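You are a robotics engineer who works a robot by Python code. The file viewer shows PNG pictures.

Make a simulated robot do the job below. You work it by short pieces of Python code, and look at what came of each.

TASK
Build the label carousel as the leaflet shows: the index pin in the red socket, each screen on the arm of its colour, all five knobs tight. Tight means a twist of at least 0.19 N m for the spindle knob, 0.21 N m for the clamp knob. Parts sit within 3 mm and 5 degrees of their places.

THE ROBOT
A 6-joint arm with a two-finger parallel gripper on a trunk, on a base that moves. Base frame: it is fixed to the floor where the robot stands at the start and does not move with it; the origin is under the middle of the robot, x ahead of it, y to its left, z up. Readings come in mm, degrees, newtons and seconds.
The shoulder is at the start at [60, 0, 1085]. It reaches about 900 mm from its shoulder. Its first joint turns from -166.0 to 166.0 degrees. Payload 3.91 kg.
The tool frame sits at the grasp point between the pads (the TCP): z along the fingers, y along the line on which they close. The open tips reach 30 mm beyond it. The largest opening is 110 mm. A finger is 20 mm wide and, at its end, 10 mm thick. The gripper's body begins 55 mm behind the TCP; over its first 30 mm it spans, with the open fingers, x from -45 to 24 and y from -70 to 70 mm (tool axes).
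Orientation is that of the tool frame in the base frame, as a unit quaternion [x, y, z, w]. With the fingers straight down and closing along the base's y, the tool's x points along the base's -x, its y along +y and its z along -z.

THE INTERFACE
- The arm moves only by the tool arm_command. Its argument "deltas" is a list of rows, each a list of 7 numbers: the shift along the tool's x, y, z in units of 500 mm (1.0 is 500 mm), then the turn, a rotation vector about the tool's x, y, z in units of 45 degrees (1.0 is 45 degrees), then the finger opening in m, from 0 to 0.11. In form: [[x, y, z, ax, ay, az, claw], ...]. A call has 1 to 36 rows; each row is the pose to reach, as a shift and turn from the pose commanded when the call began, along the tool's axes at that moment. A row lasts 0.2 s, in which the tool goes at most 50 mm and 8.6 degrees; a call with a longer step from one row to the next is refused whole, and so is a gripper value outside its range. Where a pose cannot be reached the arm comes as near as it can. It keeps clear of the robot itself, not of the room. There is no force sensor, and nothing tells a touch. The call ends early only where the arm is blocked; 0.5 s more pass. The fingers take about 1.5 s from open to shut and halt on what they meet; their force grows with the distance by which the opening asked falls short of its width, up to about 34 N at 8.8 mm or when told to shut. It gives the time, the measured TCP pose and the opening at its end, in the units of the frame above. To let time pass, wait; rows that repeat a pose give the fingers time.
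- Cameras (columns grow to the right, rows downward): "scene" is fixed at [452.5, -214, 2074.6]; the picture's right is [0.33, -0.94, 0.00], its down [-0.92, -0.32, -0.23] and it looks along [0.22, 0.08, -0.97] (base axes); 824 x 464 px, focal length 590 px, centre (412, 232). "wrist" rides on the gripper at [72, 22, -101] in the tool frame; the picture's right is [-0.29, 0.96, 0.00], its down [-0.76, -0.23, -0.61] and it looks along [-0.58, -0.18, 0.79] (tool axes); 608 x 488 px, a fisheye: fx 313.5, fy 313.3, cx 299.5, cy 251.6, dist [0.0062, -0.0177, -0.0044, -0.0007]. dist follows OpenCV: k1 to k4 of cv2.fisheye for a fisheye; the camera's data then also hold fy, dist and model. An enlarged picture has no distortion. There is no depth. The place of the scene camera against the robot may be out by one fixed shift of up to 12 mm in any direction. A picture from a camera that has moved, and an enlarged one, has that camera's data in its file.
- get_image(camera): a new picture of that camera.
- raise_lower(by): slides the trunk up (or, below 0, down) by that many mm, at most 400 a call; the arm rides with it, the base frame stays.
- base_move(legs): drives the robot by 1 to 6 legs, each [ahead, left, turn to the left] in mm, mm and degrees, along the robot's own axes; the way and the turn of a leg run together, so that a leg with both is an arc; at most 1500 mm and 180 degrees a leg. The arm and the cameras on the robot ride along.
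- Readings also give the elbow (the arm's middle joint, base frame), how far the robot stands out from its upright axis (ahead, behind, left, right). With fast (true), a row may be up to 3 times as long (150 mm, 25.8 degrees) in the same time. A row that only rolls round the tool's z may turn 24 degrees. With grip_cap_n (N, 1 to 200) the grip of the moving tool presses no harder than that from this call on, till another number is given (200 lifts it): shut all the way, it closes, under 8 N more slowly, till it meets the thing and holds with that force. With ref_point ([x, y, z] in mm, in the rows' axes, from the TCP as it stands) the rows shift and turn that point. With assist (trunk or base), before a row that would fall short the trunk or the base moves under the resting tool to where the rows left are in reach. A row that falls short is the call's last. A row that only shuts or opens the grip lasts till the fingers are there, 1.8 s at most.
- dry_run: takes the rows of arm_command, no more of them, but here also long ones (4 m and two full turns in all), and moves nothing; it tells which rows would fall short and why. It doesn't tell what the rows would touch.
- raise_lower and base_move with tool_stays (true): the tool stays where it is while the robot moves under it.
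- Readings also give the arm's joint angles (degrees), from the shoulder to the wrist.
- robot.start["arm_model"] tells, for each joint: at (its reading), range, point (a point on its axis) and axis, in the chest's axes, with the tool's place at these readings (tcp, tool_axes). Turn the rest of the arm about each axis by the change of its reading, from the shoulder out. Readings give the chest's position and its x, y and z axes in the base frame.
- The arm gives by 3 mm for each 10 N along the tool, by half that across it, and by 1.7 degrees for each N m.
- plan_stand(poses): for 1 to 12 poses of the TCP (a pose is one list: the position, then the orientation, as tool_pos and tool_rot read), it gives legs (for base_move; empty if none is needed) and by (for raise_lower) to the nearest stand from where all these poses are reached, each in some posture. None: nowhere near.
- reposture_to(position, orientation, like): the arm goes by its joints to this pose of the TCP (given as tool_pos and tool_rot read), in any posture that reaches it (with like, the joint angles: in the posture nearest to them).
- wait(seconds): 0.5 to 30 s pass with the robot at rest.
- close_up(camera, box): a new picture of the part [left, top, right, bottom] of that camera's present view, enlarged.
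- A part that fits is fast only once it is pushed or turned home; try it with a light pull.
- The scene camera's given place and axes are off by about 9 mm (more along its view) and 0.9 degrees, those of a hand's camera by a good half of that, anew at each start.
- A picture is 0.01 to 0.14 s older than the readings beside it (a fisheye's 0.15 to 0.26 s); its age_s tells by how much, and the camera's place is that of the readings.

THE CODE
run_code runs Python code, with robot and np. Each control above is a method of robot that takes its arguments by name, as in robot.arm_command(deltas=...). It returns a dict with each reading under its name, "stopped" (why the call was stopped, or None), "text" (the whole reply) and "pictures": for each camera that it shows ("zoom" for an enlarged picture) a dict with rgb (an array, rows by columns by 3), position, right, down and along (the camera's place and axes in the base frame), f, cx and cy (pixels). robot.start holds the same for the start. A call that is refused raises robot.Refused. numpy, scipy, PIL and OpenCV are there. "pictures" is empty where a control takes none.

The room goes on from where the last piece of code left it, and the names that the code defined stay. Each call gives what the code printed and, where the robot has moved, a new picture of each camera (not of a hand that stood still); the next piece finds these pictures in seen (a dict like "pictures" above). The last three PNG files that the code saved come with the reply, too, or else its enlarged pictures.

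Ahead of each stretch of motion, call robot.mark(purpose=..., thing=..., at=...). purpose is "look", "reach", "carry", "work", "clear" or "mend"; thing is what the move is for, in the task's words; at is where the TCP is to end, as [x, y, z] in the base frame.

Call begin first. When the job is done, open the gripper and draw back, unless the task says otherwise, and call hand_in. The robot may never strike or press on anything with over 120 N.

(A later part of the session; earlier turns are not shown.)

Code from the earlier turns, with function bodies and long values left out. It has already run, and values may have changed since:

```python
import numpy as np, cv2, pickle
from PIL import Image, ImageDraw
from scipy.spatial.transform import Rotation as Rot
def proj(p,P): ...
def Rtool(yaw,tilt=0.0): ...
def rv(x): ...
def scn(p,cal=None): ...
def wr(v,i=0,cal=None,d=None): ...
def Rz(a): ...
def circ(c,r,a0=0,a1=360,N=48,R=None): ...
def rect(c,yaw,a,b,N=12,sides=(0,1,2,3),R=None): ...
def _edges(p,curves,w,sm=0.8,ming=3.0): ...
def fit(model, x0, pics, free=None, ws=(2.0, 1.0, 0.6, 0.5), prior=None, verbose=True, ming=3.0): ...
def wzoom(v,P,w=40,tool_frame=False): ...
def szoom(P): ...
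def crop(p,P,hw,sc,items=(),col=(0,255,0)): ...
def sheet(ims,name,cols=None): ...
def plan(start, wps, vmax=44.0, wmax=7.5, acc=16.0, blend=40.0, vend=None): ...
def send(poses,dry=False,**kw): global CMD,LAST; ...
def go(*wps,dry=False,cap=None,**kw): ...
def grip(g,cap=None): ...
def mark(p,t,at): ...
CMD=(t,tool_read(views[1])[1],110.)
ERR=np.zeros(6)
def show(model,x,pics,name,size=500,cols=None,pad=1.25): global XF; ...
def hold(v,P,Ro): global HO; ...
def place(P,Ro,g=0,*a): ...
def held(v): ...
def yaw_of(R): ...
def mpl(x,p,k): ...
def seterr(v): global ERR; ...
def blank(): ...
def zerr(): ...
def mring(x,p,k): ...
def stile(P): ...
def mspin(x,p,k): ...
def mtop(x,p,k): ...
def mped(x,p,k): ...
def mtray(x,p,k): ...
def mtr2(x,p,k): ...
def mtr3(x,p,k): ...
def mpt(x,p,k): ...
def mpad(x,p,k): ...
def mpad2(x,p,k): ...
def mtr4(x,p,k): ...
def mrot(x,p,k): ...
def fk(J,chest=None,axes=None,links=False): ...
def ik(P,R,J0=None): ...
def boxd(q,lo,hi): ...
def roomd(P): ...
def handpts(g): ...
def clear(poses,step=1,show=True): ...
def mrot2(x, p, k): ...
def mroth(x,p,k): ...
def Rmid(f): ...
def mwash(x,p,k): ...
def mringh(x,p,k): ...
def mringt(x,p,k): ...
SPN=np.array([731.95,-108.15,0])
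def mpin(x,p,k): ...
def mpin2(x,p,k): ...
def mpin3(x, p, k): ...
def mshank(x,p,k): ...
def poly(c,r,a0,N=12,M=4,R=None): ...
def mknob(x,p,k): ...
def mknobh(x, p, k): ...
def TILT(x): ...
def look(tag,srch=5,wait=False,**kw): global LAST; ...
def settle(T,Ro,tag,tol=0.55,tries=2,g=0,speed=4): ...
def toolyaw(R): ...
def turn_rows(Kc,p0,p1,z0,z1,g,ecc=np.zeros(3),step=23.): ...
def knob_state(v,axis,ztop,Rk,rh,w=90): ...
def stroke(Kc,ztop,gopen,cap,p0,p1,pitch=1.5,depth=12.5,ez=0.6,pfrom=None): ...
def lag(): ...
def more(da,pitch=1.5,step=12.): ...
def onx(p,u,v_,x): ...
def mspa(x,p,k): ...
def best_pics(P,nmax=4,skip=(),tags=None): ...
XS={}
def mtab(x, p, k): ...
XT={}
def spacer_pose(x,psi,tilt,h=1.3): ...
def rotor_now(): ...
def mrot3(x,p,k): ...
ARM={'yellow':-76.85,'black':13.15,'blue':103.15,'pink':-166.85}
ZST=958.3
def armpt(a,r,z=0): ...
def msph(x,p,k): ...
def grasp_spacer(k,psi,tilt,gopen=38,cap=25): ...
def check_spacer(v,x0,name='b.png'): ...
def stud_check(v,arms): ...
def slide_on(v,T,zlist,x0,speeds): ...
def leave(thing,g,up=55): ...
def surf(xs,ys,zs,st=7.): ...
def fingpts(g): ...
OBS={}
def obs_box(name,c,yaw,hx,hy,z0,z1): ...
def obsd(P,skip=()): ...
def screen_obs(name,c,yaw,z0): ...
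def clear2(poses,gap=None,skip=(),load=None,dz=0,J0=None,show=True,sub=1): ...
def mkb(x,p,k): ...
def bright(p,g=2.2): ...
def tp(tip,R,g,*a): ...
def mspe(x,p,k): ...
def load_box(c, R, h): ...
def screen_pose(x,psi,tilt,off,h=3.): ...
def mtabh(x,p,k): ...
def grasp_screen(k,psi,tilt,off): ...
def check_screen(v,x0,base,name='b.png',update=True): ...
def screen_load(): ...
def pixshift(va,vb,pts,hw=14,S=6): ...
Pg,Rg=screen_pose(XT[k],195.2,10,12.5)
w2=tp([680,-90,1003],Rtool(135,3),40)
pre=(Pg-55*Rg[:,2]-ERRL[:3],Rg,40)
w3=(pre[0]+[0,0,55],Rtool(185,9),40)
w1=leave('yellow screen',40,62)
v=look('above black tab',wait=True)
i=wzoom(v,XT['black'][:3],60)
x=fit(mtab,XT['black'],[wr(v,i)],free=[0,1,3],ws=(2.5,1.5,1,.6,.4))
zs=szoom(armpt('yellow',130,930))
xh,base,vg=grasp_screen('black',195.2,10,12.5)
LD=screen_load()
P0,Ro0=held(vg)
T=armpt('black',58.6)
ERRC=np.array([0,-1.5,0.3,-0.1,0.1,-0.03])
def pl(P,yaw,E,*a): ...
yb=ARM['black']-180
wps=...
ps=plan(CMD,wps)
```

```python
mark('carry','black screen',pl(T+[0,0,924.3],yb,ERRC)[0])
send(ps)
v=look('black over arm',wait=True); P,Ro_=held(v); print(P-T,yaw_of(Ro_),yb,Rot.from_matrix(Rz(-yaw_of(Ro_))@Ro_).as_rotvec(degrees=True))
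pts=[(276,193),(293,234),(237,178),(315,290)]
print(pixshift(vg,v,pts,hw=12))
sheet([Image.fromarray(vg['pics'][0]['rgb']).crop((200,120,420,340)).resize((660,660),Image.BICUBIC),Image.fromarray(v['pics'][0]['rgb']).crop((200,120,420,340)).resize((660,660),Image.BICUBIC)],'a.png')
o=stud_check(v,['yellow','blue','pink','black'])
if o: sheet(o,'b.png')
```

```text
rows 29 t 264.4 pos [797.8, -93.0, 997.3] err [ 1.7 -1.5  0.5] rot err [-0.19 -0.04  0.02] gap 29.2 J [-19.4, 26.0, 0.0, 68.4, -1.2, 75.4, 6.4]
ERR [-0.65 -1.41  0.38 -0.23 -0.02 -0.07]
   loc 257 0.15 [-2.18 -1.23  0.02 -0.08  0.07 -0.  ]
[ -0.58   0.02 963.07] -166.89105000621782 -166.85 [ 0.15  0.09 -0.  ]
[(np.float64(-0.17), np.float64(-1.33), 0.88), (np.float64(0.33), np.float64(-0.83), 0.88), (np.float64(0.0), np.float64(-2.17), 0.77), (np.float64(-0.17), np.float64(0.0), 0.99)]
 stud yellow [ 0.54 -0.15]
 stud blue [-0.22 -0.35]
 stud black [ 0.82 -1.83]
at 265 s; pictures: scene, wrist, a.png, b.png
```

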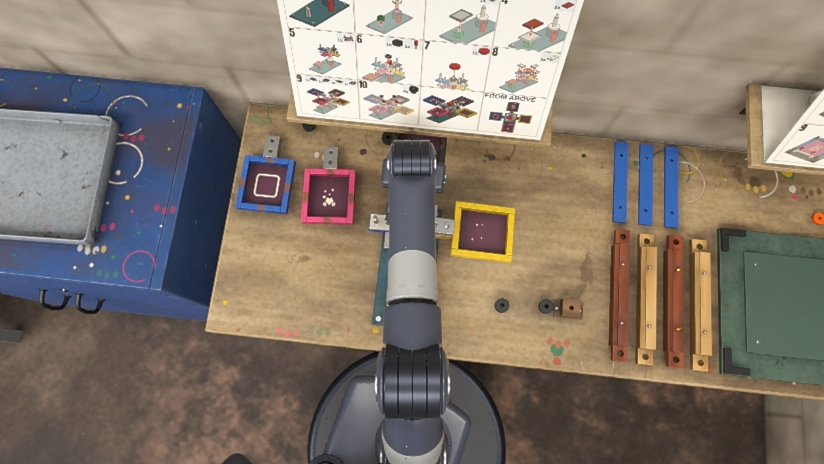

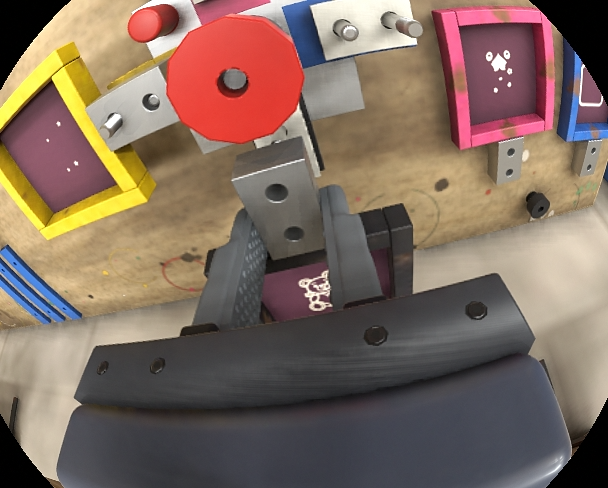

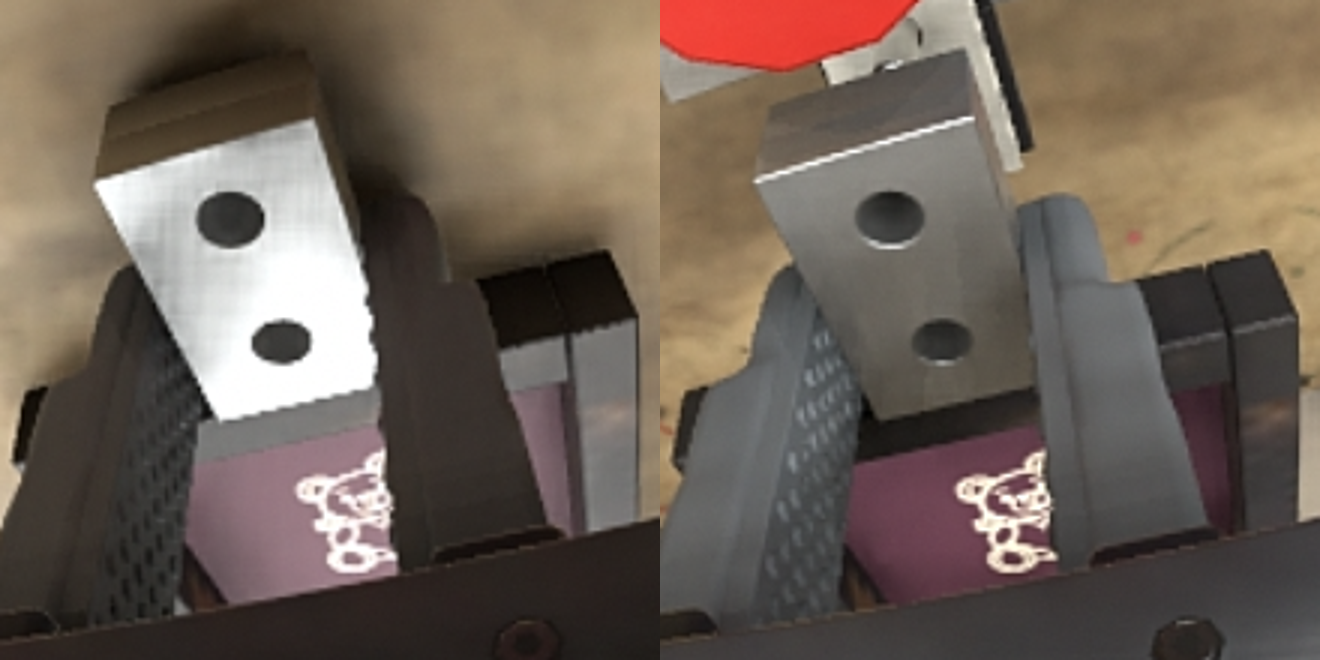

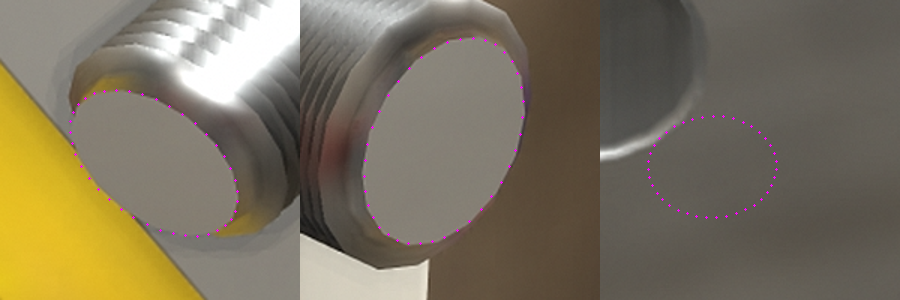

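```python
T=armpt('black',58.6)+[0.07,0.1,0]
ok=slide_on(v,T,[ZST-5,938,924.0],None,[3,5,8]); print(ok)
v2=look('black down',wait=True); P,Ro_=held(v2); print(P-T,yaw_of(Ro_))
print(pixshift(vg,v2,pts,hw=12))
i=wzoom(v2,P+[0,0,19.6],70); Image.fromarray(v2['pics'][i]['rgb']).save('a.png')
```

```text
rows 4 t 266.0 pos [799.1, -91.3, 987.0] err [ 2.4  0.2 -0. ] rot err [-0.2   0.07  0.02] gap 29.2 J [-19.3, 26.5, 0.0, 69.3, -1.1, 74.0, 6.3]
rows 4 t 267.1 pos [798.1, -92.2, 973.1] err [ 1.4 -0.7  1.4] rot err [-0.2   0.07  0.02] gap 29.2 J [-19.4, 26.9, 0.0, 71.4, -1.2, 71.5, 6.4]
rows 2 t 267.8 pos [797.9, -90.6, 959.8] err [1.2 0.9 2.1] rot err [-0.09  0.08  0.03] gap 29.2 J [-19.4, 27.4, 0.0, 73.1, -1.2, 69.3, 6.5]
True
ERR [-0.73 -1.35  1.42 -0.21  0.06 -0.07]
   loc 182 0.15 [-2.14 -1.35 -0.74 -0.07 -0.01  0.06]
[ -0.12   0.07 925.05] -166.89034387282916
[(np.float64(0.5), np.float64(-1.67), 0.41), (np.float64(-6.0), np.float64(5.5), 0.07), (np.float64(-0.5), np.float64(-6.0), -0.42), (np.float64(-0.17), np.float64(0.0), 0.98)]
at 268 s; pictures: scene, wrist, a.png
```

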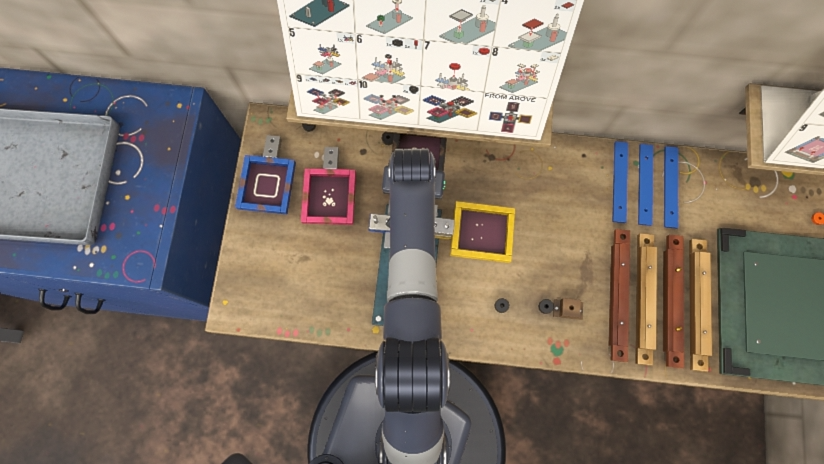

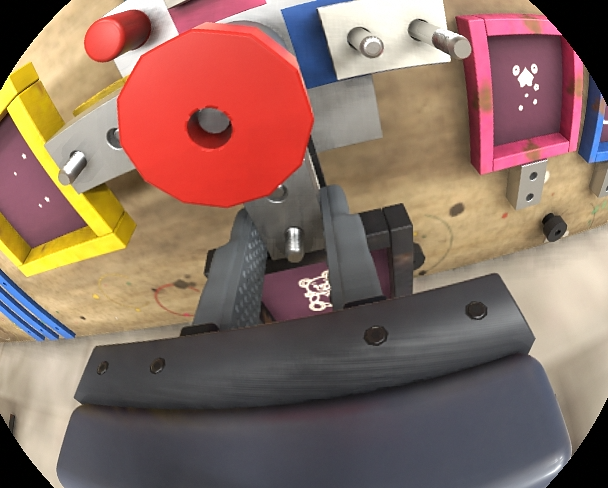

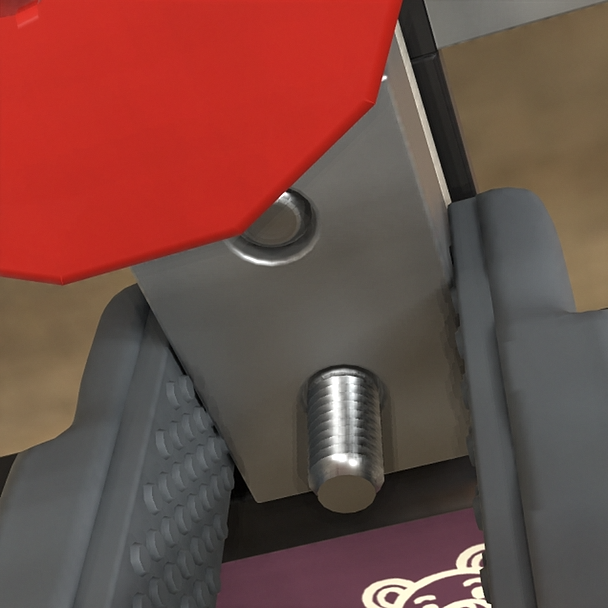

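```python
screen_obs('black',armpt('black',58.6),ARM['black']+180,924.3)
k='pink'; Pg,Rg=screen_pose(XT[k],17.7,25,7); print(Pg)
ERRL=np.array([-0.2,-2.2,0.6,-0.1,0.1,-0.03])
w1=(CMD[0]-48*CMD[1][:,2],CMD[1],40)
w2=tp([785,-20,980],Rtool(15,18),40)
pre=(Pg-50*Rg[:,2]-ERRL[:3],Rg,40)
w3=(pre[0]+[-12,-15,45],Rg,40)
ps=plan((CMD[0],CMD[1],40),[w1,w2,w3,pre]); print(len(ps))
clear2(ps[2:],skip=());
clear2([(Pg,Rg,40)],skip=('pink tab',));
```

```text
[811.28 104.84 885.53]
9
{'fingers': (18.1, 'stud black', 0), 'body/room': (29.9, '', 0)}
  Jmin [-40.  24.   0.  68. -12.  53.  10.] Jmax [-24.  36.   0.  72.  -2.  72.  28.] step [5. 4. 0. 2. 2. 5. 5.]
{'fingers': (3.5, 'pink frame', 0), 'wrist/room': (28.2, '', 0)}
  Jmin [-39.  41.   0.  68. -12.  48.  28.] Jmax [-39.  41.   0.  68. -12.  48.  28.] step
at 268 s; pictures: none, as the robot has not moved
```

```python
mark('clear','black screen',w1[0]); grip(40)
mark('reach','pink screen',Pg)
go(w1,w2,w3,pre,vmax=38)
v=look('above pink tab',wait=True); i=wzoom(v,XT['pink'][:3],60)
x=fit(mtab,XT['pink'],[wr(v,i)],free=[0,1,3],ws=(2.5,1.5,1,.6,.4)); show(mtab,x,[wr(v,i)],'a.png',400,pad=1.6); print(x-XT['pink'])
zs=szoom(armpt('black',70,940)); Image.fromarray(zs['rgb']).save('b.png')
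```

```text
rows 1 t 269.0 pos [798.2, -90.6, 958.7] err [1.5 0.9 1. ] rot err [-0.21  0.18  0.02] gap 40.5 J [-19.4, 27.6, 0.0, 72.8, -1.2, 69.4, 6.6]
rows 10 t 271.5 pos [792.1, 100.6, 930.6] err [ 0.8 -0.   0.4] rot err [-0.05 -0.04  0.09] gap 40.5 J [-40.2, 36.1, 0.0, 67.8, -11.6, 53.3, 27.6]
ERR [ 0.43 -2.69  0.61  0.02 -0.09  0.13]
   loc 224 0.12 [-1.53 -2.02 -0.42  0.02  0.01  0.01]
fit [830.14 110.92 870.57  17.72  11.89   4.43  14.71  23.7 ] med 0.041 n 82 sd [0.07 0.06 0.28]
[ 0.12  0.09  0.   -0.02  0.    0.    0.    0.  ]
at 272 s; pictures: scene, wrist, a.png, b.png
```

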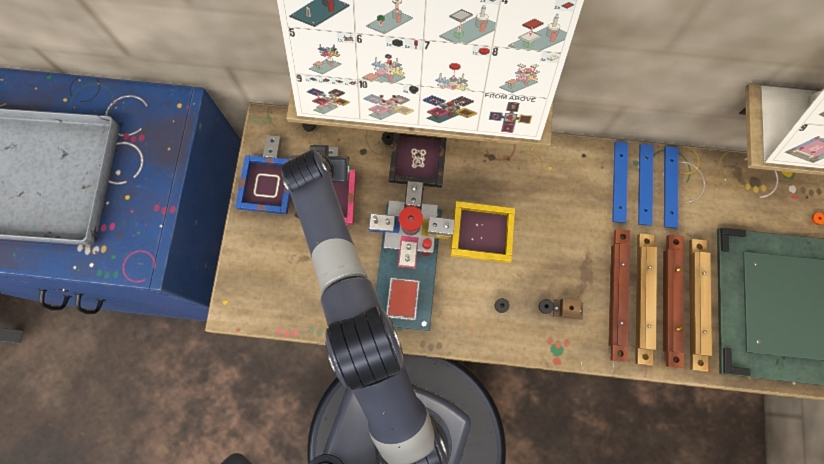

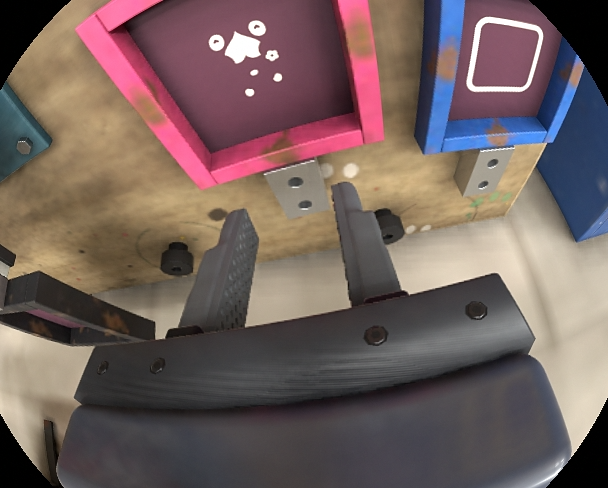

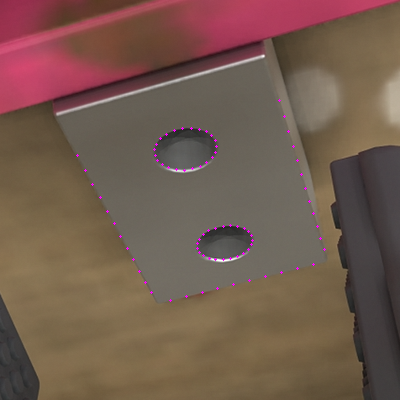

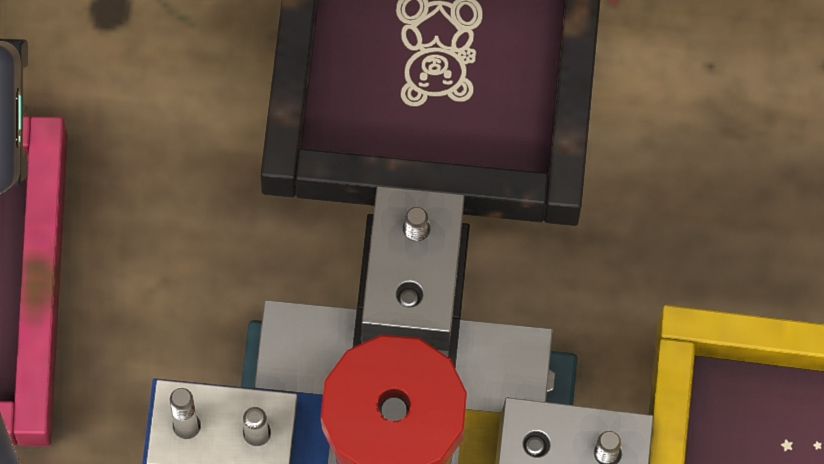

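```python
XT['pink']=x.copy()
xh,base,vg=grasp_screen('pink',17.7,25,7)
for q in ['pink tab','pink frame']: OBS.pop(q)
LD=screen_load()
P0,Ro0=held(vg); print(P0,yaw_of(Ro0))
T=armpt('pink',58.6); yb=ARM['pink']+180
ERRC=np.array([-0.3,-1.5,0.4,-0.1,0.1,-0.03])
wps=[pl(P0+[-3,-1,35],yaw_of(Ro0),ERR), pl(P0+[-55,-25,112],16,ERR), pl([690,-30,976],14,ERRC), pl(T+[0,12,972],yb,ERRC,30), pl(T+[0,0,970],yb,ERRC,20), pl(T+[0,0,963],yb,ERRC,12)]
ps=plan(CMD,wps); print(len(ps))
clear2(ps[:-3],gap=30,load=LD); clear2(ps[-3:],gap=30,load=LD);
clear2([pl(T+[0,0,924.3],yb,ERRC)],gap=42,skip=('stud pink','pin pink','arms','rotor'),load=LD);
```

```text
rows 4 t 273.2 pos [811.9, 106.5, 884.9] err [ 0.9 -1.1 -0. ] rot err [-0.02 -0.03  0.08] gap 40.5 J [-39.4, 41.6, 0.0, 67.1, -12.0, 48.4, 27.9]
rows 1 t 274.1 pos [812.0, 106.0, 885.0] err [ 1.  -1.6  0.1] rot err [-0.04  0.1   0.07] gap 29.5 J [-39.4, 41.6, 0.0, 67.1, -12.0, 48.5, 27.9]
ERR [-0.23 -3.16  0.66 -0.13  0.04  0.1 ]
   loc 124 0.11 [-1.59 -2.13  0.27 -0.03 -0.07 -0.09]
fit [830.48 110.98 870.57  17.76  11.89   4.43  14.71  23.7 ] med 0.055 n 63 sd [0.09 0.06 0.29]
fit [830.17 110.95 870.76  17.76  11.89   4.43  14.71  23.7    0.08   0.  ] med 0.043 n 61 sd [1.93 0.24 1.12 0.33 0.55]
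held at [-4.18  0.19 40.15]
[830.48 110.98 850.97] 17.76439677509055
12
{'fingers': (16.7, 'hub', 8), 'load': (10.9, 'stud blue', 5), 'wrist/room': (23.0, '', 1)}
  Jmin [-42.   1.   0.  66. -12.  50.  23.] Jmax [-32.  41.   0.  99.  -9.  60.  30.] step [4. 6. 0. 7. 1. 4. 4.]
{'fingers': (12.1, 'stud pink', 2), 'load': (4.1, 'stud pink', 2)}
  Jmin [-28.  -4.   0. 102.  -8.  54.  13.] Jmax [-24.  -2.   0. 105.  -6.  56.  18.] step [4. 2. 0. 2. 2. 1. 4.]
{'fingers': (12.2, 'ipin', 0), 'load': (1.2, 'tray', 0)}
  Jmin [-24.  -1.   0. 110.  -6.  47.  14.] Jmax [-24.  -1.   0. 110.  -6.  47.  14.] step
at 274 s; pictures: scene, wrist, a.png
```

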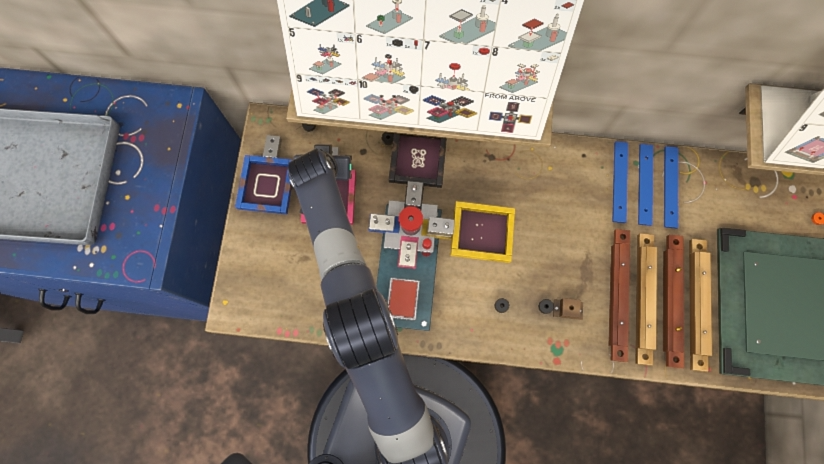

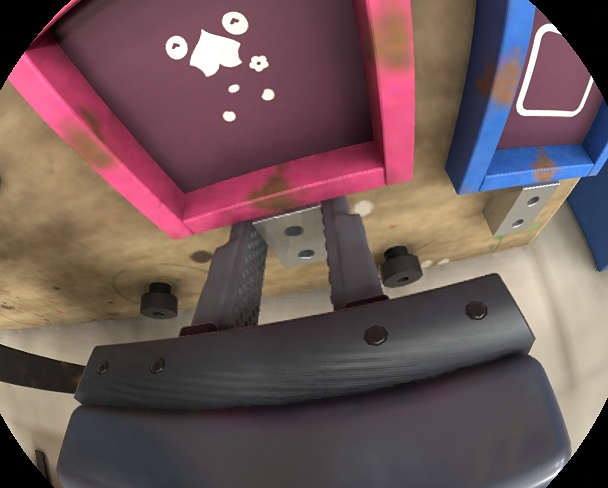

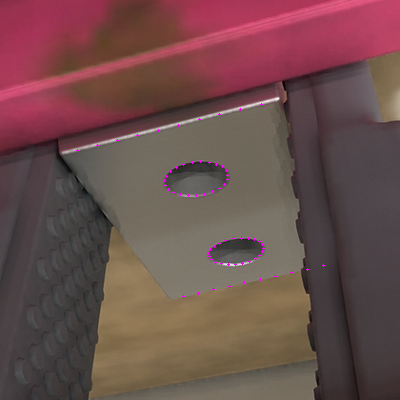

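```python
wps=[pl(P0+[-6,-1.5,30],yaw_of(Ro0),ERR), pl(P0+[-65,-18,122],16,ERR), pl([682,-25,980],14,ERRC), pl(T+[0,12,972],yb,ERRC,30), pl(T+[0,0,970],yb,ERRC,20), pl(T+[0,0,963],yb,ERRC,12)]
ps=plan(CMD,wps,vmax=36); print(len(ps))
m,_=clear2(ps[:-3],gap=30,load=LD)
assert m>12
mark('carry','pink screen',pl(T+[0,0,924.3],yb,ERRC)[0])
send(ps)
v=look('pink over arm',wait=True); P,Ro_=held(v); print(P-T,yaw_of(Ro_),yb,Rot.from_matrix(Rz(-yaw_of(Ro_))@Ro_).as_rotvec(degrees=True))
pts=[(176,47),(259,63),(229,115),(294,230),(306,254)]
print(pixshift(vg,v,pts,hw=12))
o=stud_check(v,['yellow','blue'])
if o: sheet(o,'b.png')
```

```text
14
{'fingers': (21.8, 'hub', 10), 'load': (13.0, 'hub', 10), 'wrist/room': (24.9, '', 0)}
  Jmin [-43.   0.   0.  67. -13.  49.  23.] Jmax [-33.  41.   0.  99.  -9.  61.  31.] step [4. 5. 0. 6. 2. 3. 4.]
rows 14 t 277.3 pos [655.6, -126.3, 998.5] err [ 0.8 -1.9  1.3] rot err [-0.15 -0.32  0.13] gap 29.5 J [-23.9, -3.6, 0.0, 104.4, -5.8, 54.4, 13.1]
ERR [ 0.54 -1.82  1.72 -0.21 -0.31  0.12]
   loc 222 0.17 [-0.08 -0.39 -0.22  0.08  0.08 -0.04]
[  1.07  -0.33 964.46] 13.302373726524525 13.150000000000006 [-0.2  -0.37 -0.  ]
[(np.float64(0.0), np.float64(0.0), 1.0), (np.float64(0.0), np.float64(0.0), 1.0), (np.float64(0.0), np.float64(0.0), 1.0), (np.float64(0.0), np.float64(-0.17), 0.98), (np.float64(0.0), np.float64(0.0), 0.98)]
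 stud yellow [0. 0.]
 stud blue [2.01 0.34]
at 278 s; pictures: scene, wrist, b.png
```

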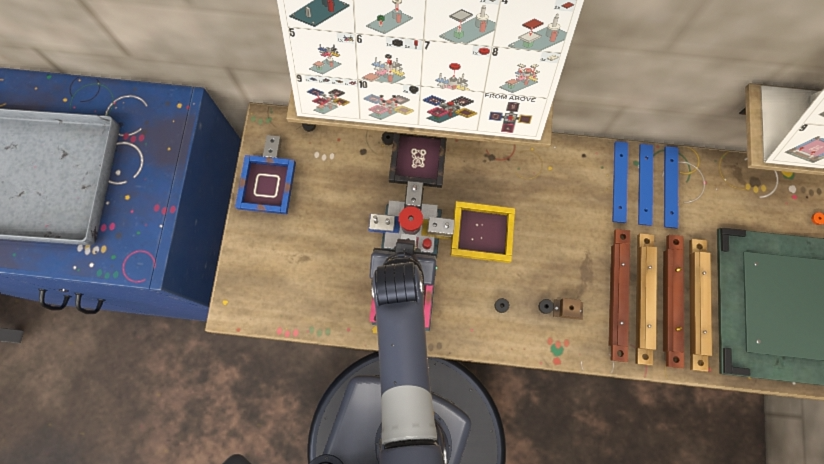

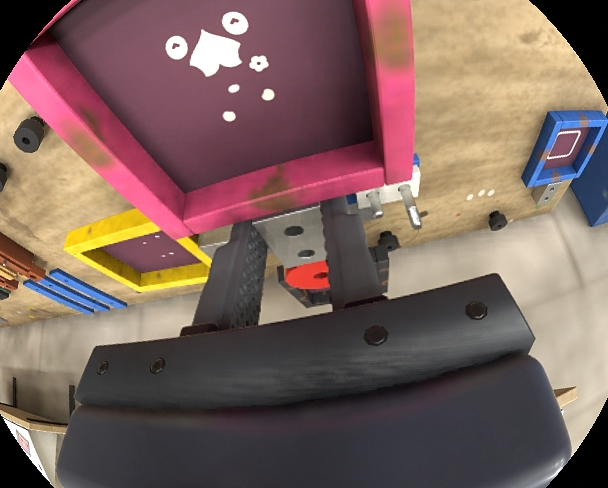

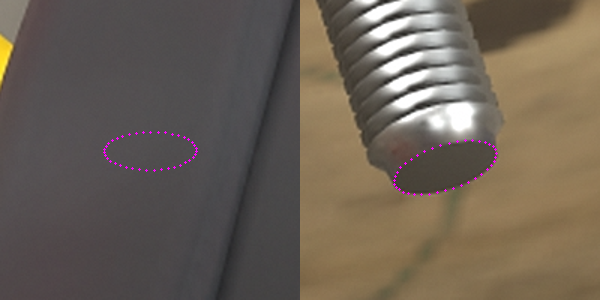

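```python
zs=szoom(armpt('black',20,945)); p=scn(zs)
ims=[]
for a in ['yellow','blue','black']:
    S=armpt(a,70.5,ZST); y=fit(mtop,[*S,2.95],[p],free=[0,1],ws=(2,1,.6,.3),verbose=False,ming=2); print(a,y[:2]-S[:2]); ims.append(crop(p,S,30,5,mtop(y,0,0),(255,0,255)))
sheet(ims,'a.png')
Image.fromarray(zs['rgb']).save('b.png')
S=armpt('blue',58.6,940); i=wzoom(v,S,45); pw=wr(v,i)
its=mtop([*armpt('blue',70.5,ZST),2.95],0,0)+mtop([*armpt('blue',46.7,943),2.95],0,0)+rect(armpt('blue',58.6,924.3),ARM['blue'],XS[list(XS)[0]][4],XS[list(XS)[0]][5],N=10)
crop(pw,S,300,1.3,its,(255,0,255))[0].save('c.png')
```

```text
yellow [ 1.44 -0.45]
blue [0.43 0.21]
black [ 0.4  -0.08]
at 278 s; pictures: a.png, b.png, c.png
```

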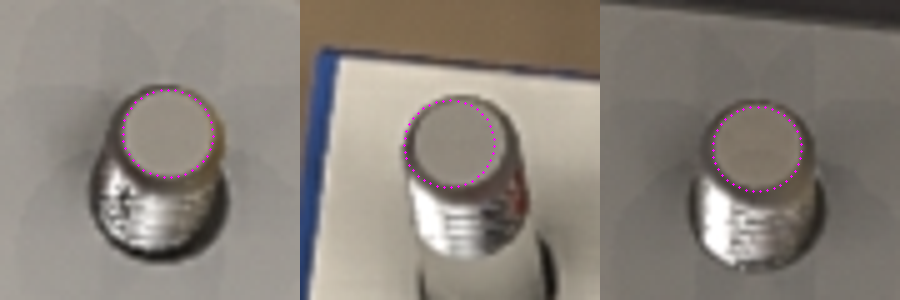

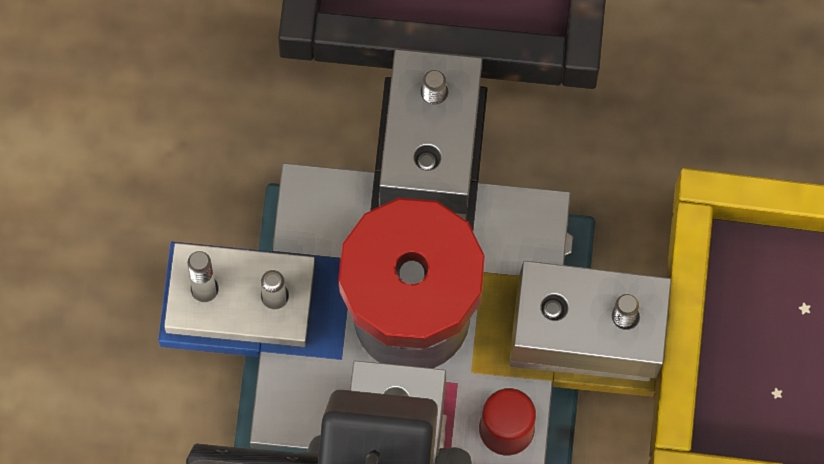

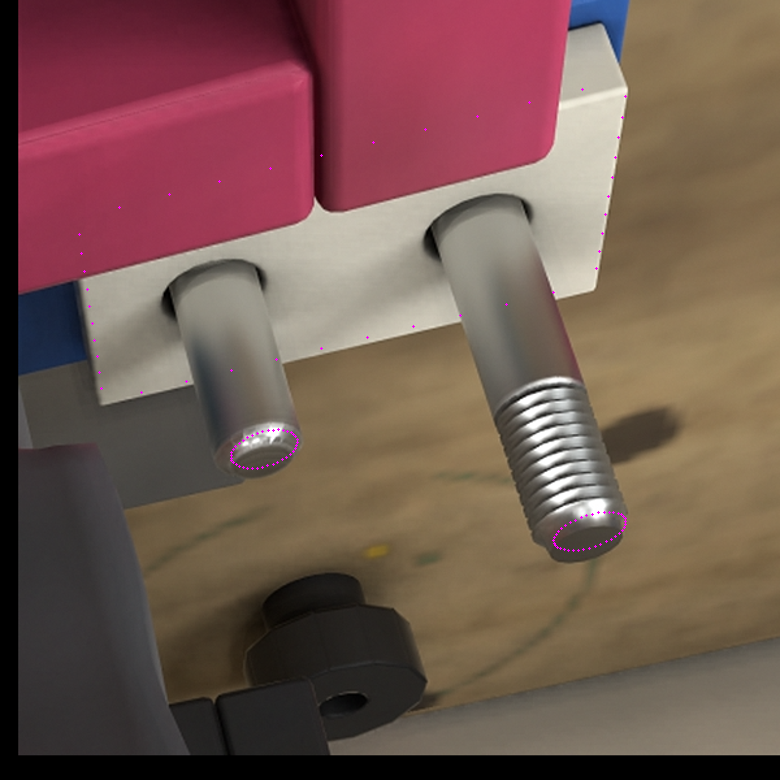

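```python
best=None
for ph in (0,10,20):
    y=fit(mknob,[*SPN[:2],979,ph,24,4.6],[p],free=[0,1,3,4,5],ws=(2,1,.6,.3),verbose=True,ming=2)
yk=y
def mch(x,p,k): return [circ(x[:3],x[3],N=40)]
for a in ['yellow','blue','black']:
    S=armpt(a,70.5,ZST); y=fit(mtop,[*(S+[0.8,-0.5,0]),2.95],[p],free=[0,1],ws=(.6,.4,.3),verbose=False,ming=2); print(a,y[:2]-S[:2])
    S=armpt(a,46.7,943); y=fit(mtop,[*(S+[0.6,-0.4,0]),2.8],[p],free=[0,1],ws=(.6,.4,.3),verbose=False,ming=2); print('  pin',a,y[:2]-S[:2])
print(yk[:2]-SPN[:2])
```

```text
fit [ 732.02 -108.13  979.     -0.68   23.8     5.24] med 0.051 n 71 sd [0.05 0.05 0.95 0.05 0.06]
fit [ 732.02 -108.14  979.     -0.56   23.8     5.24] med 0.046 n 71 sd [0.05 0.05 0.94 0.05 0.06]
fit [ 732.02 -108.13  979.     29.4    23.8     5.24] med 0.05 n 71 sd [0.05 0.05 0.93 0.05 0.06]
yellow [ 1.4  -0.45]
  pin yellow [ 0.99 -0.34]
blue [ 1.04 -0.32]
  pin blue [ 0.23 -0.31]
black [ 0.41 -0.08]
  pin black [ 0.5  -0.05]
[0.07 0.02]
at 278 s; pictures: none, as the robot has not moved
```

```python
T=armpt('pink',58.6)+[0.75,-0.55,0]
ok=slide_on(v,T,[ZST-5,938,924.6],None,[3,5,7]); print(ok)
v2=look('pink down',wait=True); P,Ro_=held(v2); print(P-T,yaw_of(Ro_))
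print(pixshift(vg,v2,pts[:3],hw=12))
i=wzoom(v2,P+[0,0,19.6],60); Image.fromarray(v2['pics'][i]['rgb']).save('a.png')
```

```text
rows 5 t 279.1 pos [655.0, -124.9, 988.3] err [ 0.5 -0.2  2.3] rot err [-0.27 -0.33  0.11] gap 29.5 J [-24.2, -3.2, 0.0, 105.9, -6.2, 52.4, 13.7]
rows 4 t 280.3 pos [656.5, -124.4, 971.9] err [2.  0.3 1.2] rot err [-0.28 -0.22  0.11] gap 29.5 J [-24.1, -2.1, 0.0, 107.9, -6.4, 49.4, 14.0]
rows 2 t 281.2 pos [655.4, -125.4, 958.5] err [ 0.9 -0.7  1.2] rot err [-0.13 -0.32  0.02] gap 29.5 J [-24.1, -1.3, 0.0, 109.6, -6.6, 47.0, 14.3]
True
ERR [-0.06 -1.55  1.9  -0.14 -0.39  0.12]
   loc 234 0.19 [-0.74  0.43 -0.03 -0.02 -0.02  0.01]
[ -0.55   0.31 924.81] 13.297491784780997
[(np.float64(0.0), np.float64(0.0), 1.0), (np.float64(0.0), np.float64(0.0), 1.0), (np.float64(0.0), np.float64(0.0), 1.0)]
at 282 s; pictures: scene, wrist, a.png
```

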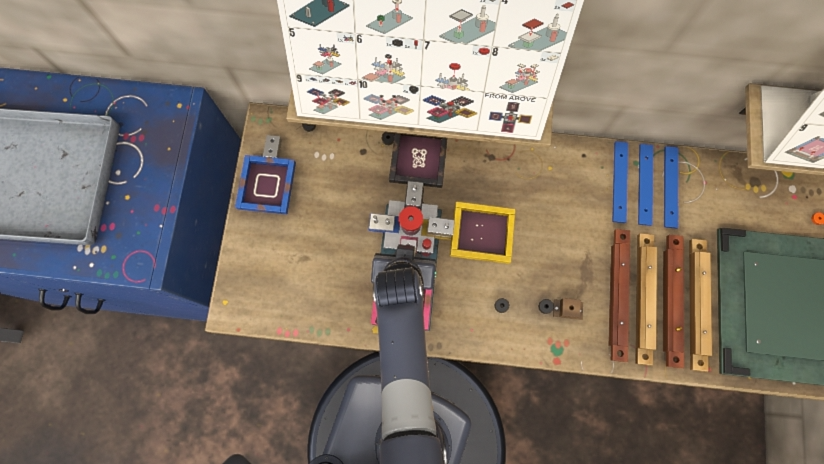

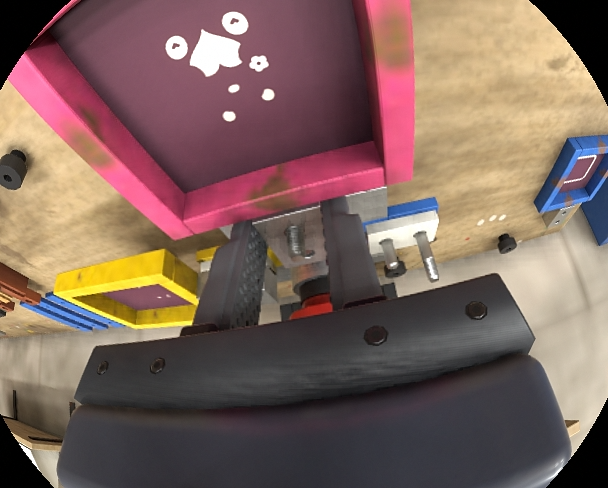

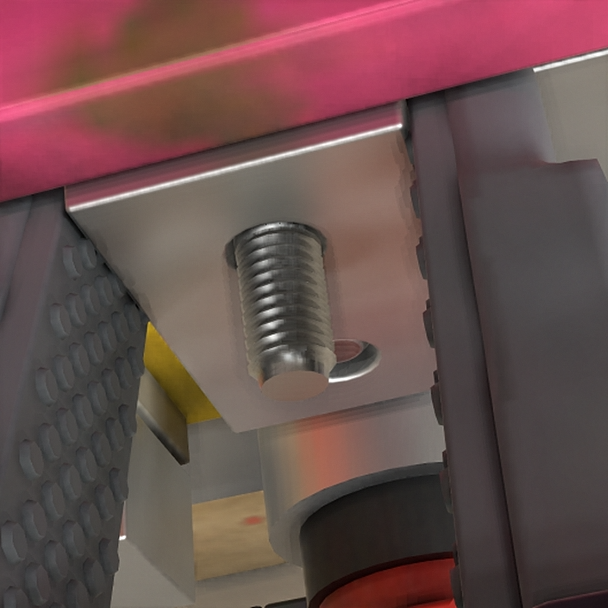

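```python
screen_obs('pink',armpt('pink',58.6),ARM['pink']+180,924.3)
k='blue'
for tl,off in((25,7),(15,10),(8,12)):
    Pg,Rg=screen_pose(XT[k],13.05,tl,off); print(tl,Pg)
    clear2([(Pg,Rg,40),(Pg-50*Rg[:,2],Rg,40),(Pg+[-40,-10,110],Rg,40)],skip=('blue tab',));
```

```text
25 [792.9  237.32 885.53]
{'fingers': (3.5, 'blue frame', 0)}
  Jmin [-53.  46.   0.  40. -17.  63.  42.] Jmax [-51.  55.   0.  44. -16.  75.  43.] step [1. 5. 0. 3. 0. 8. 1.]
15 [794.76 237.76 885.68]
{'fingers': (3.0, 'blue frame', 0)}
  Jmin [-51.  53.   0.  27.  -9.  77.  37.] Jmax [-49.  61.   0.  30.  -9.  89.  37.] step [2. 5. 0. 2. 0. 6. 1.]
8 [796.31 238.12 885.21]
{'fingers': (3.0, 'blue frame', 0)}
  Jmin [-49.  59.   0.  10.  -5.  89.  34.] Jmax [-47.  67.   0.  17.  -4. 101.  35.] step [2. 7. 0. 7. 0. 8. 1.]
at 282 s; pictures: none, as the robot has not moved
```

```python
Pg,Rg=screen_pose(XT[k],13.05,25,7)
ERRL=np.array([0.2,-3.2,0.7,-0.1,0.1,-0.03])
w1=(CMD[0]-52*CMD[1][:,2]+[0,0,3],CMD[1],40)
w2=tp([668,-20,985],Rg,40)
pre=(Pg-50*Rg[:,2]-ERRL[:3],Rg,40)
w3=(pre[0]+[-25,-40,45],Rg,40)
ps=plan((CMD[0],CMD[1],40),[w1,w2,w3,pre],vmax=40); print(len(ps))
m,_=clear2(ps[2:],skip=()); assert m>10
mark('clear','pink screen',w1[0]); grip(40)
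mark('reach','blue screen',Pg)
send(ps)
v=look('above blue tab',wait=True); i=wzoom(v,XT['blue'][:3],60)
x=fit(mtab,XT['blue'],[wr(v,i)],free=[0,1,3],ws=(2.5,1.5,1,.6,.4)); show(mtab,x,[wr(v,i)],'a.png',400,pad=1.6); print(x-XT['blue'])
zs=szoom(armpt('pink',30,940)); Image.fromarray(zs['rgb']).save('b.png')
```

```text
14
{'fingers': (21.6, 'stud pink', 0)}
  Jmin [-52.  -4.   0.  43. -17.  57.  20.] Jmax [-30.  51.   0. 104.  -9.  67.  43.] step [6. 6. 0. 9. 3. 3. 7.]
rows 1 t 282.3 pos [655.6, -125.8, 958.2] err [ 1.1 -1.1  0.9] rot err [-0.15 -0.32  0.13] gap 40.2 J [-24.0, -1.3, 0.0, 109.7, -6.6, 46.8, 14.3]
rows 14 t 285.6 pos [773.7, 235.7, 931.2] err [ 1.6 -0.1  1.1] rot err [ 0.1   0.13 -0.31] gap 40.2 J [-51.9, 50.9, 0.0, 42.5, -16.6, 67.6, 43.1]
ERR [ 0.63 -4.31  0.85  0.04  0.11 -0.28]
   loc 155 0.14 [-1.27 -3.96 -1.58  0.01  0.17 -0.05]
fit [812.1  241.87 870.68  13.25  11.89   4.36  14.72  23.85] med 0.041 n 82 sd [0.07 0.05 0.25]
[0.03 0.11 0.   0.2  0.   0.   0.   0.  ]
at 286 s; pictures: scene, wrist, a.png, b.png
```

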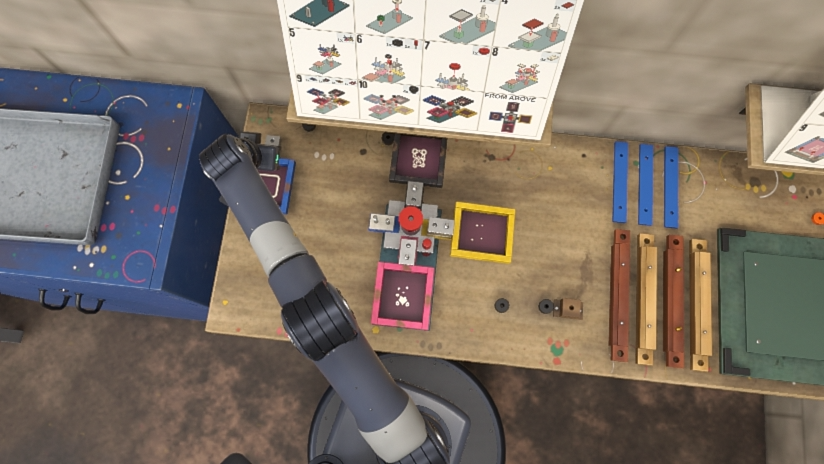

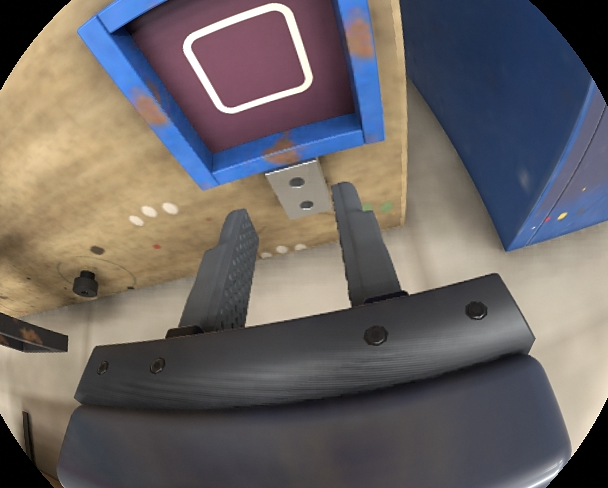

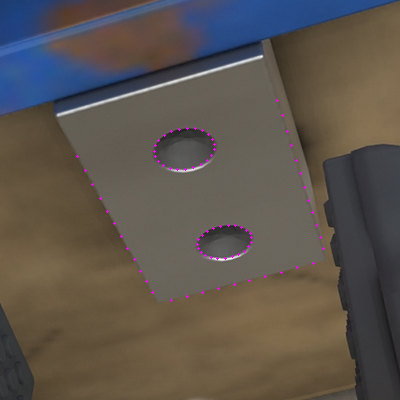

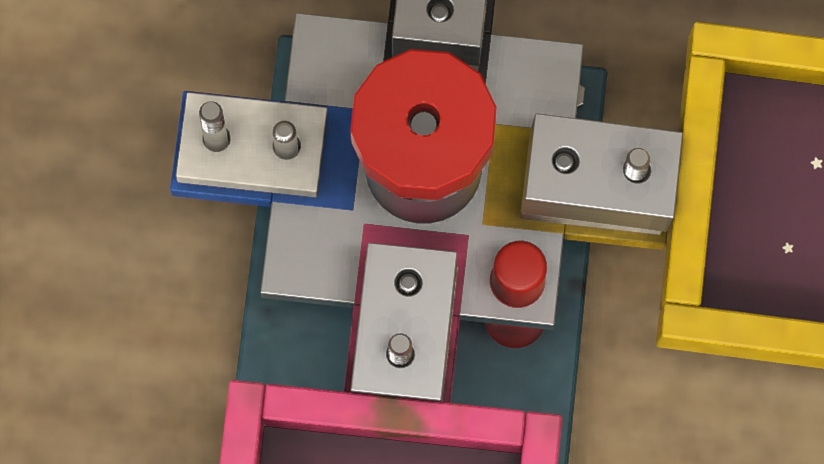

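```python
def scene_studs(arms=('yellow','blue','black','pink'),name=None):
    zs=szoom(armpt('black',0,950)); p=scn(zs); out={}; ims=[]
    for a in arms:
        S=armpt(a,70.5,ZST); best=None
        for dx in (-.7,0,.7):
            for dy in (-.7,0,.7):
                y=fit(mtop,[*(S+[dx,dy,0]),2.95],[p],free=[0,1],ws=(.6,.4,.3),verbose=False,ming=2)
                c=circ(y[:3],2.2,N=30); uv=proj(p,c); g=np.array([p['rgb'][int(round(b_)),int(round(a_))] for a_,b_ in uv],float)
                Q,Nn,G=_edges(p,mtop(y,p,0),2,ming=2); sc=np.mean(abs(((proj(p,np.concatenate(mtop(y,p,0)))-Q)*Nn).sum(1)))+0.02*g.std(0).mean()
                if best is None or sc<best[0]: best=(sc,y)
        y=best[1]; out[a]=y[:3]; print(a,y[:2]-S[:2],round(best[0],2)); ims.append(crop(p,S,25,5,mtop(y,0,0),(255,0,255)))
    if name: sheet(ims,name)
    return out
ST=scene_studs(name='b.png')
XT['blue']=x.copy()
xh,base,vg=grasp_screen('blue',13.15,25,7)
for q in ['blue tab','blue frame']: OBS.pop(q)
LD=screen_load()
P0,Ro0=held(vg); print(P0,yaw_of(Ro0))
T=armpt('blue',58.6); yb=ARM['blue']-180
ERRC=np.array([0.,-1.8,0.6,-0.1,0.1,-0.03])
wps=[pl(P0+[-4,-1,30],yaw_of(Ro0),ERR), pl(P0+[-45,-60,110],-10,ERR), pl([725,50,978],-62,ERRC), pl(T+[-3,14,972],yb,ERRC,30), pl(T+[0,0,970],yb,ERRC,20), pl(T+[0,0,963],yb,ERRC,12)]
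ps=plan(CMD,wps,vmax=40); print(len(ps))
clear2(ps[:-3],gap=30,load=LD); clear2(ps[-3:],gap=30,load=LD);
clear2([pl(T+[0,0,924.3],yb,ERRC)],gap=42,skip=('stud blue','pin blue','arms','rotor'),load=LD);
```

```text
yellow [ 0.41 -0.5 ] 0.5
blue [ 1.07 -0.23] 0.98
black [ 0.38 -0.59] 0.58
pink [ 0.77 -0.28] 0.55
rows 4 t 287.4 pos [792.9, 241.7, 885.1] err [0.6 0.  0.4] rot err [ 0.    0.23 -0.44] gap 40.2 J [-50.8, 55.9, 0.0, 41.3, -16.7, 63.6, 43.2]
rows 1 t 287.9 pos [794.4, 240.9, 885.2] err [ 2.1 -0.8  0.5] rot err [-0.05  0.34  0.25] gap 29.1 J [-50.7, 55.9, 0.0, 41.3, -16.5, 63.5, 42.5]
ERR [ 0.8  -3.79  0.84 -0.14  0.29  0.08]
   loc 82 0.19 [-1.   -2.96  0.05 -0.07  0.09 -0.  ]
fit [811.92 242.76 870.68  13.36  11.89   4.36  14.72  23.85] med 0.046 n 66 sd [0.1  0.07 0.33]
fit [809.61 242.67 872.01  13.14  11.89   4.36  14.72  23.85   0.41   0.  ] med 0.049 n 66 sd [2.04 0.1  1.19 0.41 0.59]
held at [-3.18  0.41 39.41]
[811.92 242.76 851.08] 13.358341862890866
17
{'load': (18.7, 'stud blue', 13)}
  Jmin [-53.  33.   0.  40. -25.  65.  43.] Jmax [-44.  55.   0.  59. -17.  99. 114.] step [2. 3. 0. 4. 2. 5. 7.]
{'fingers': (13.0, 'stud blue', 2), 'load': (3.9, 'stud blue', 2)}
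  Jmin [-42.  29.   0.  63. -22.  95. 117.] Jmax [-40.  31.   0.  66. -22.  98. 117.] step [2. 1. 0. 3. 0. 1. 0.]
{'load': (14.5, 'hub', 0)}
  Jmin [-40.  31.   0.  71. -22.  90. 119.] Jmax [-40.  31.   0.  71. -22.  90. 119.] step
at 288 s; pictures: scene, wrist, b.png, a.png
```

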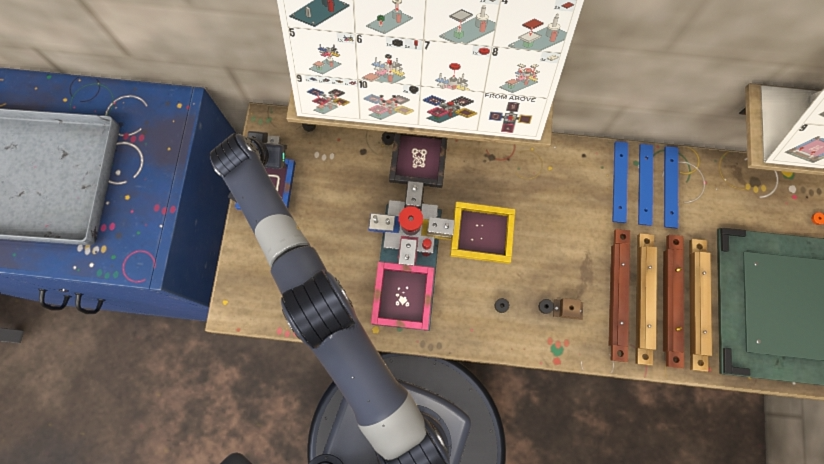

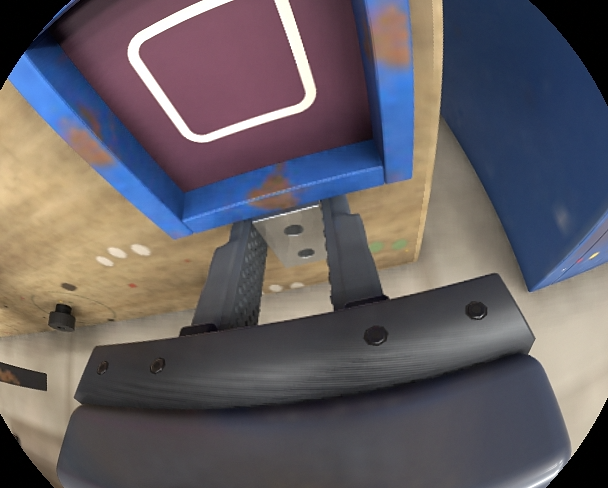

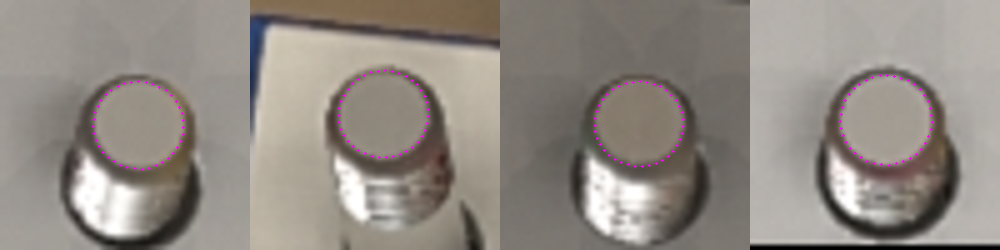

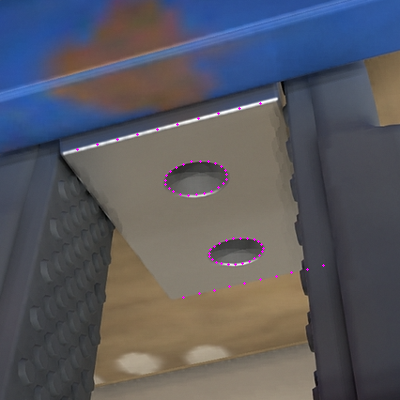

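```python
T=armpt('blue',58.6)+[0.6,-0.35,0]
wps=[pl(P0+[-4,-1,30],yaw_of(Ro0),ERR), pl(P0+[-45,-60,110],-10,ERR), pl([725,50,978],-62,ERRC), pl(T+[-3,14,972],yb,ERRC,30), pl(T+[0,0,970],yb,ERRC,20), pl(T+[0,0,963.5],yb,ERRC,12)]
ps=plan(CMD,wps,vmax=40)
mark('carry','blue screen',pl(T+[0,0,924.3],yb,ERRC)[0])
send(ps)
v=look('blue over arm',wait=True); P,Ro_=held(v); print(P-T,yaw_of(Ro_),yb,Rot.from_matrix(Rz(-yaw_of(Ro_))@Ro_).as_rotvec(degrees=True))
pts=[(135,48),(202,136),(310,98),(294,230),(306,254)]
print(pixshift(vg,v,pts,hw=12))
o=stud_check(v,['pink','black'])
if o: sheet(o,'b.png')
```

```text
rows 17 t 291.7 pos [714.5, -30.2, 997.8] err [0.2 0.2 0.5] rot err [-0.18 -0.09  0.09] gap 29.1 J [-39.6, 29.2, 0.0, 66.3, -22.3, 95.5, 116.6]
ERR [-1.61 -2.31  0.79 -0.29 -0.13  0.18]
   loc 141 0.14 [-1.78 -2.22 -0.26 -0.04 -0.14  0.02]
[ -1.4   -0.61 963.77] -76.64316123879782 -76.85 [ 0.18 -0.24  0.  ]
[(np.float64(-0.17), np.float64(-0.17), 0.99), (np.float64(-0.17), np.float64(-0.17), 1.0), (np.float64(-0.17), np.float64(-0.17), 1.0), (np.float64(-0.5), np.float64(0.33), 0.92), (np.float64(-0.5), np.float64(0.17), 0.84)]
 stud pink [ 0.06 -1.91]
 stud black [-0.27 -0.28]
at 292 s; pictures: scene, wrist, b.png
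```

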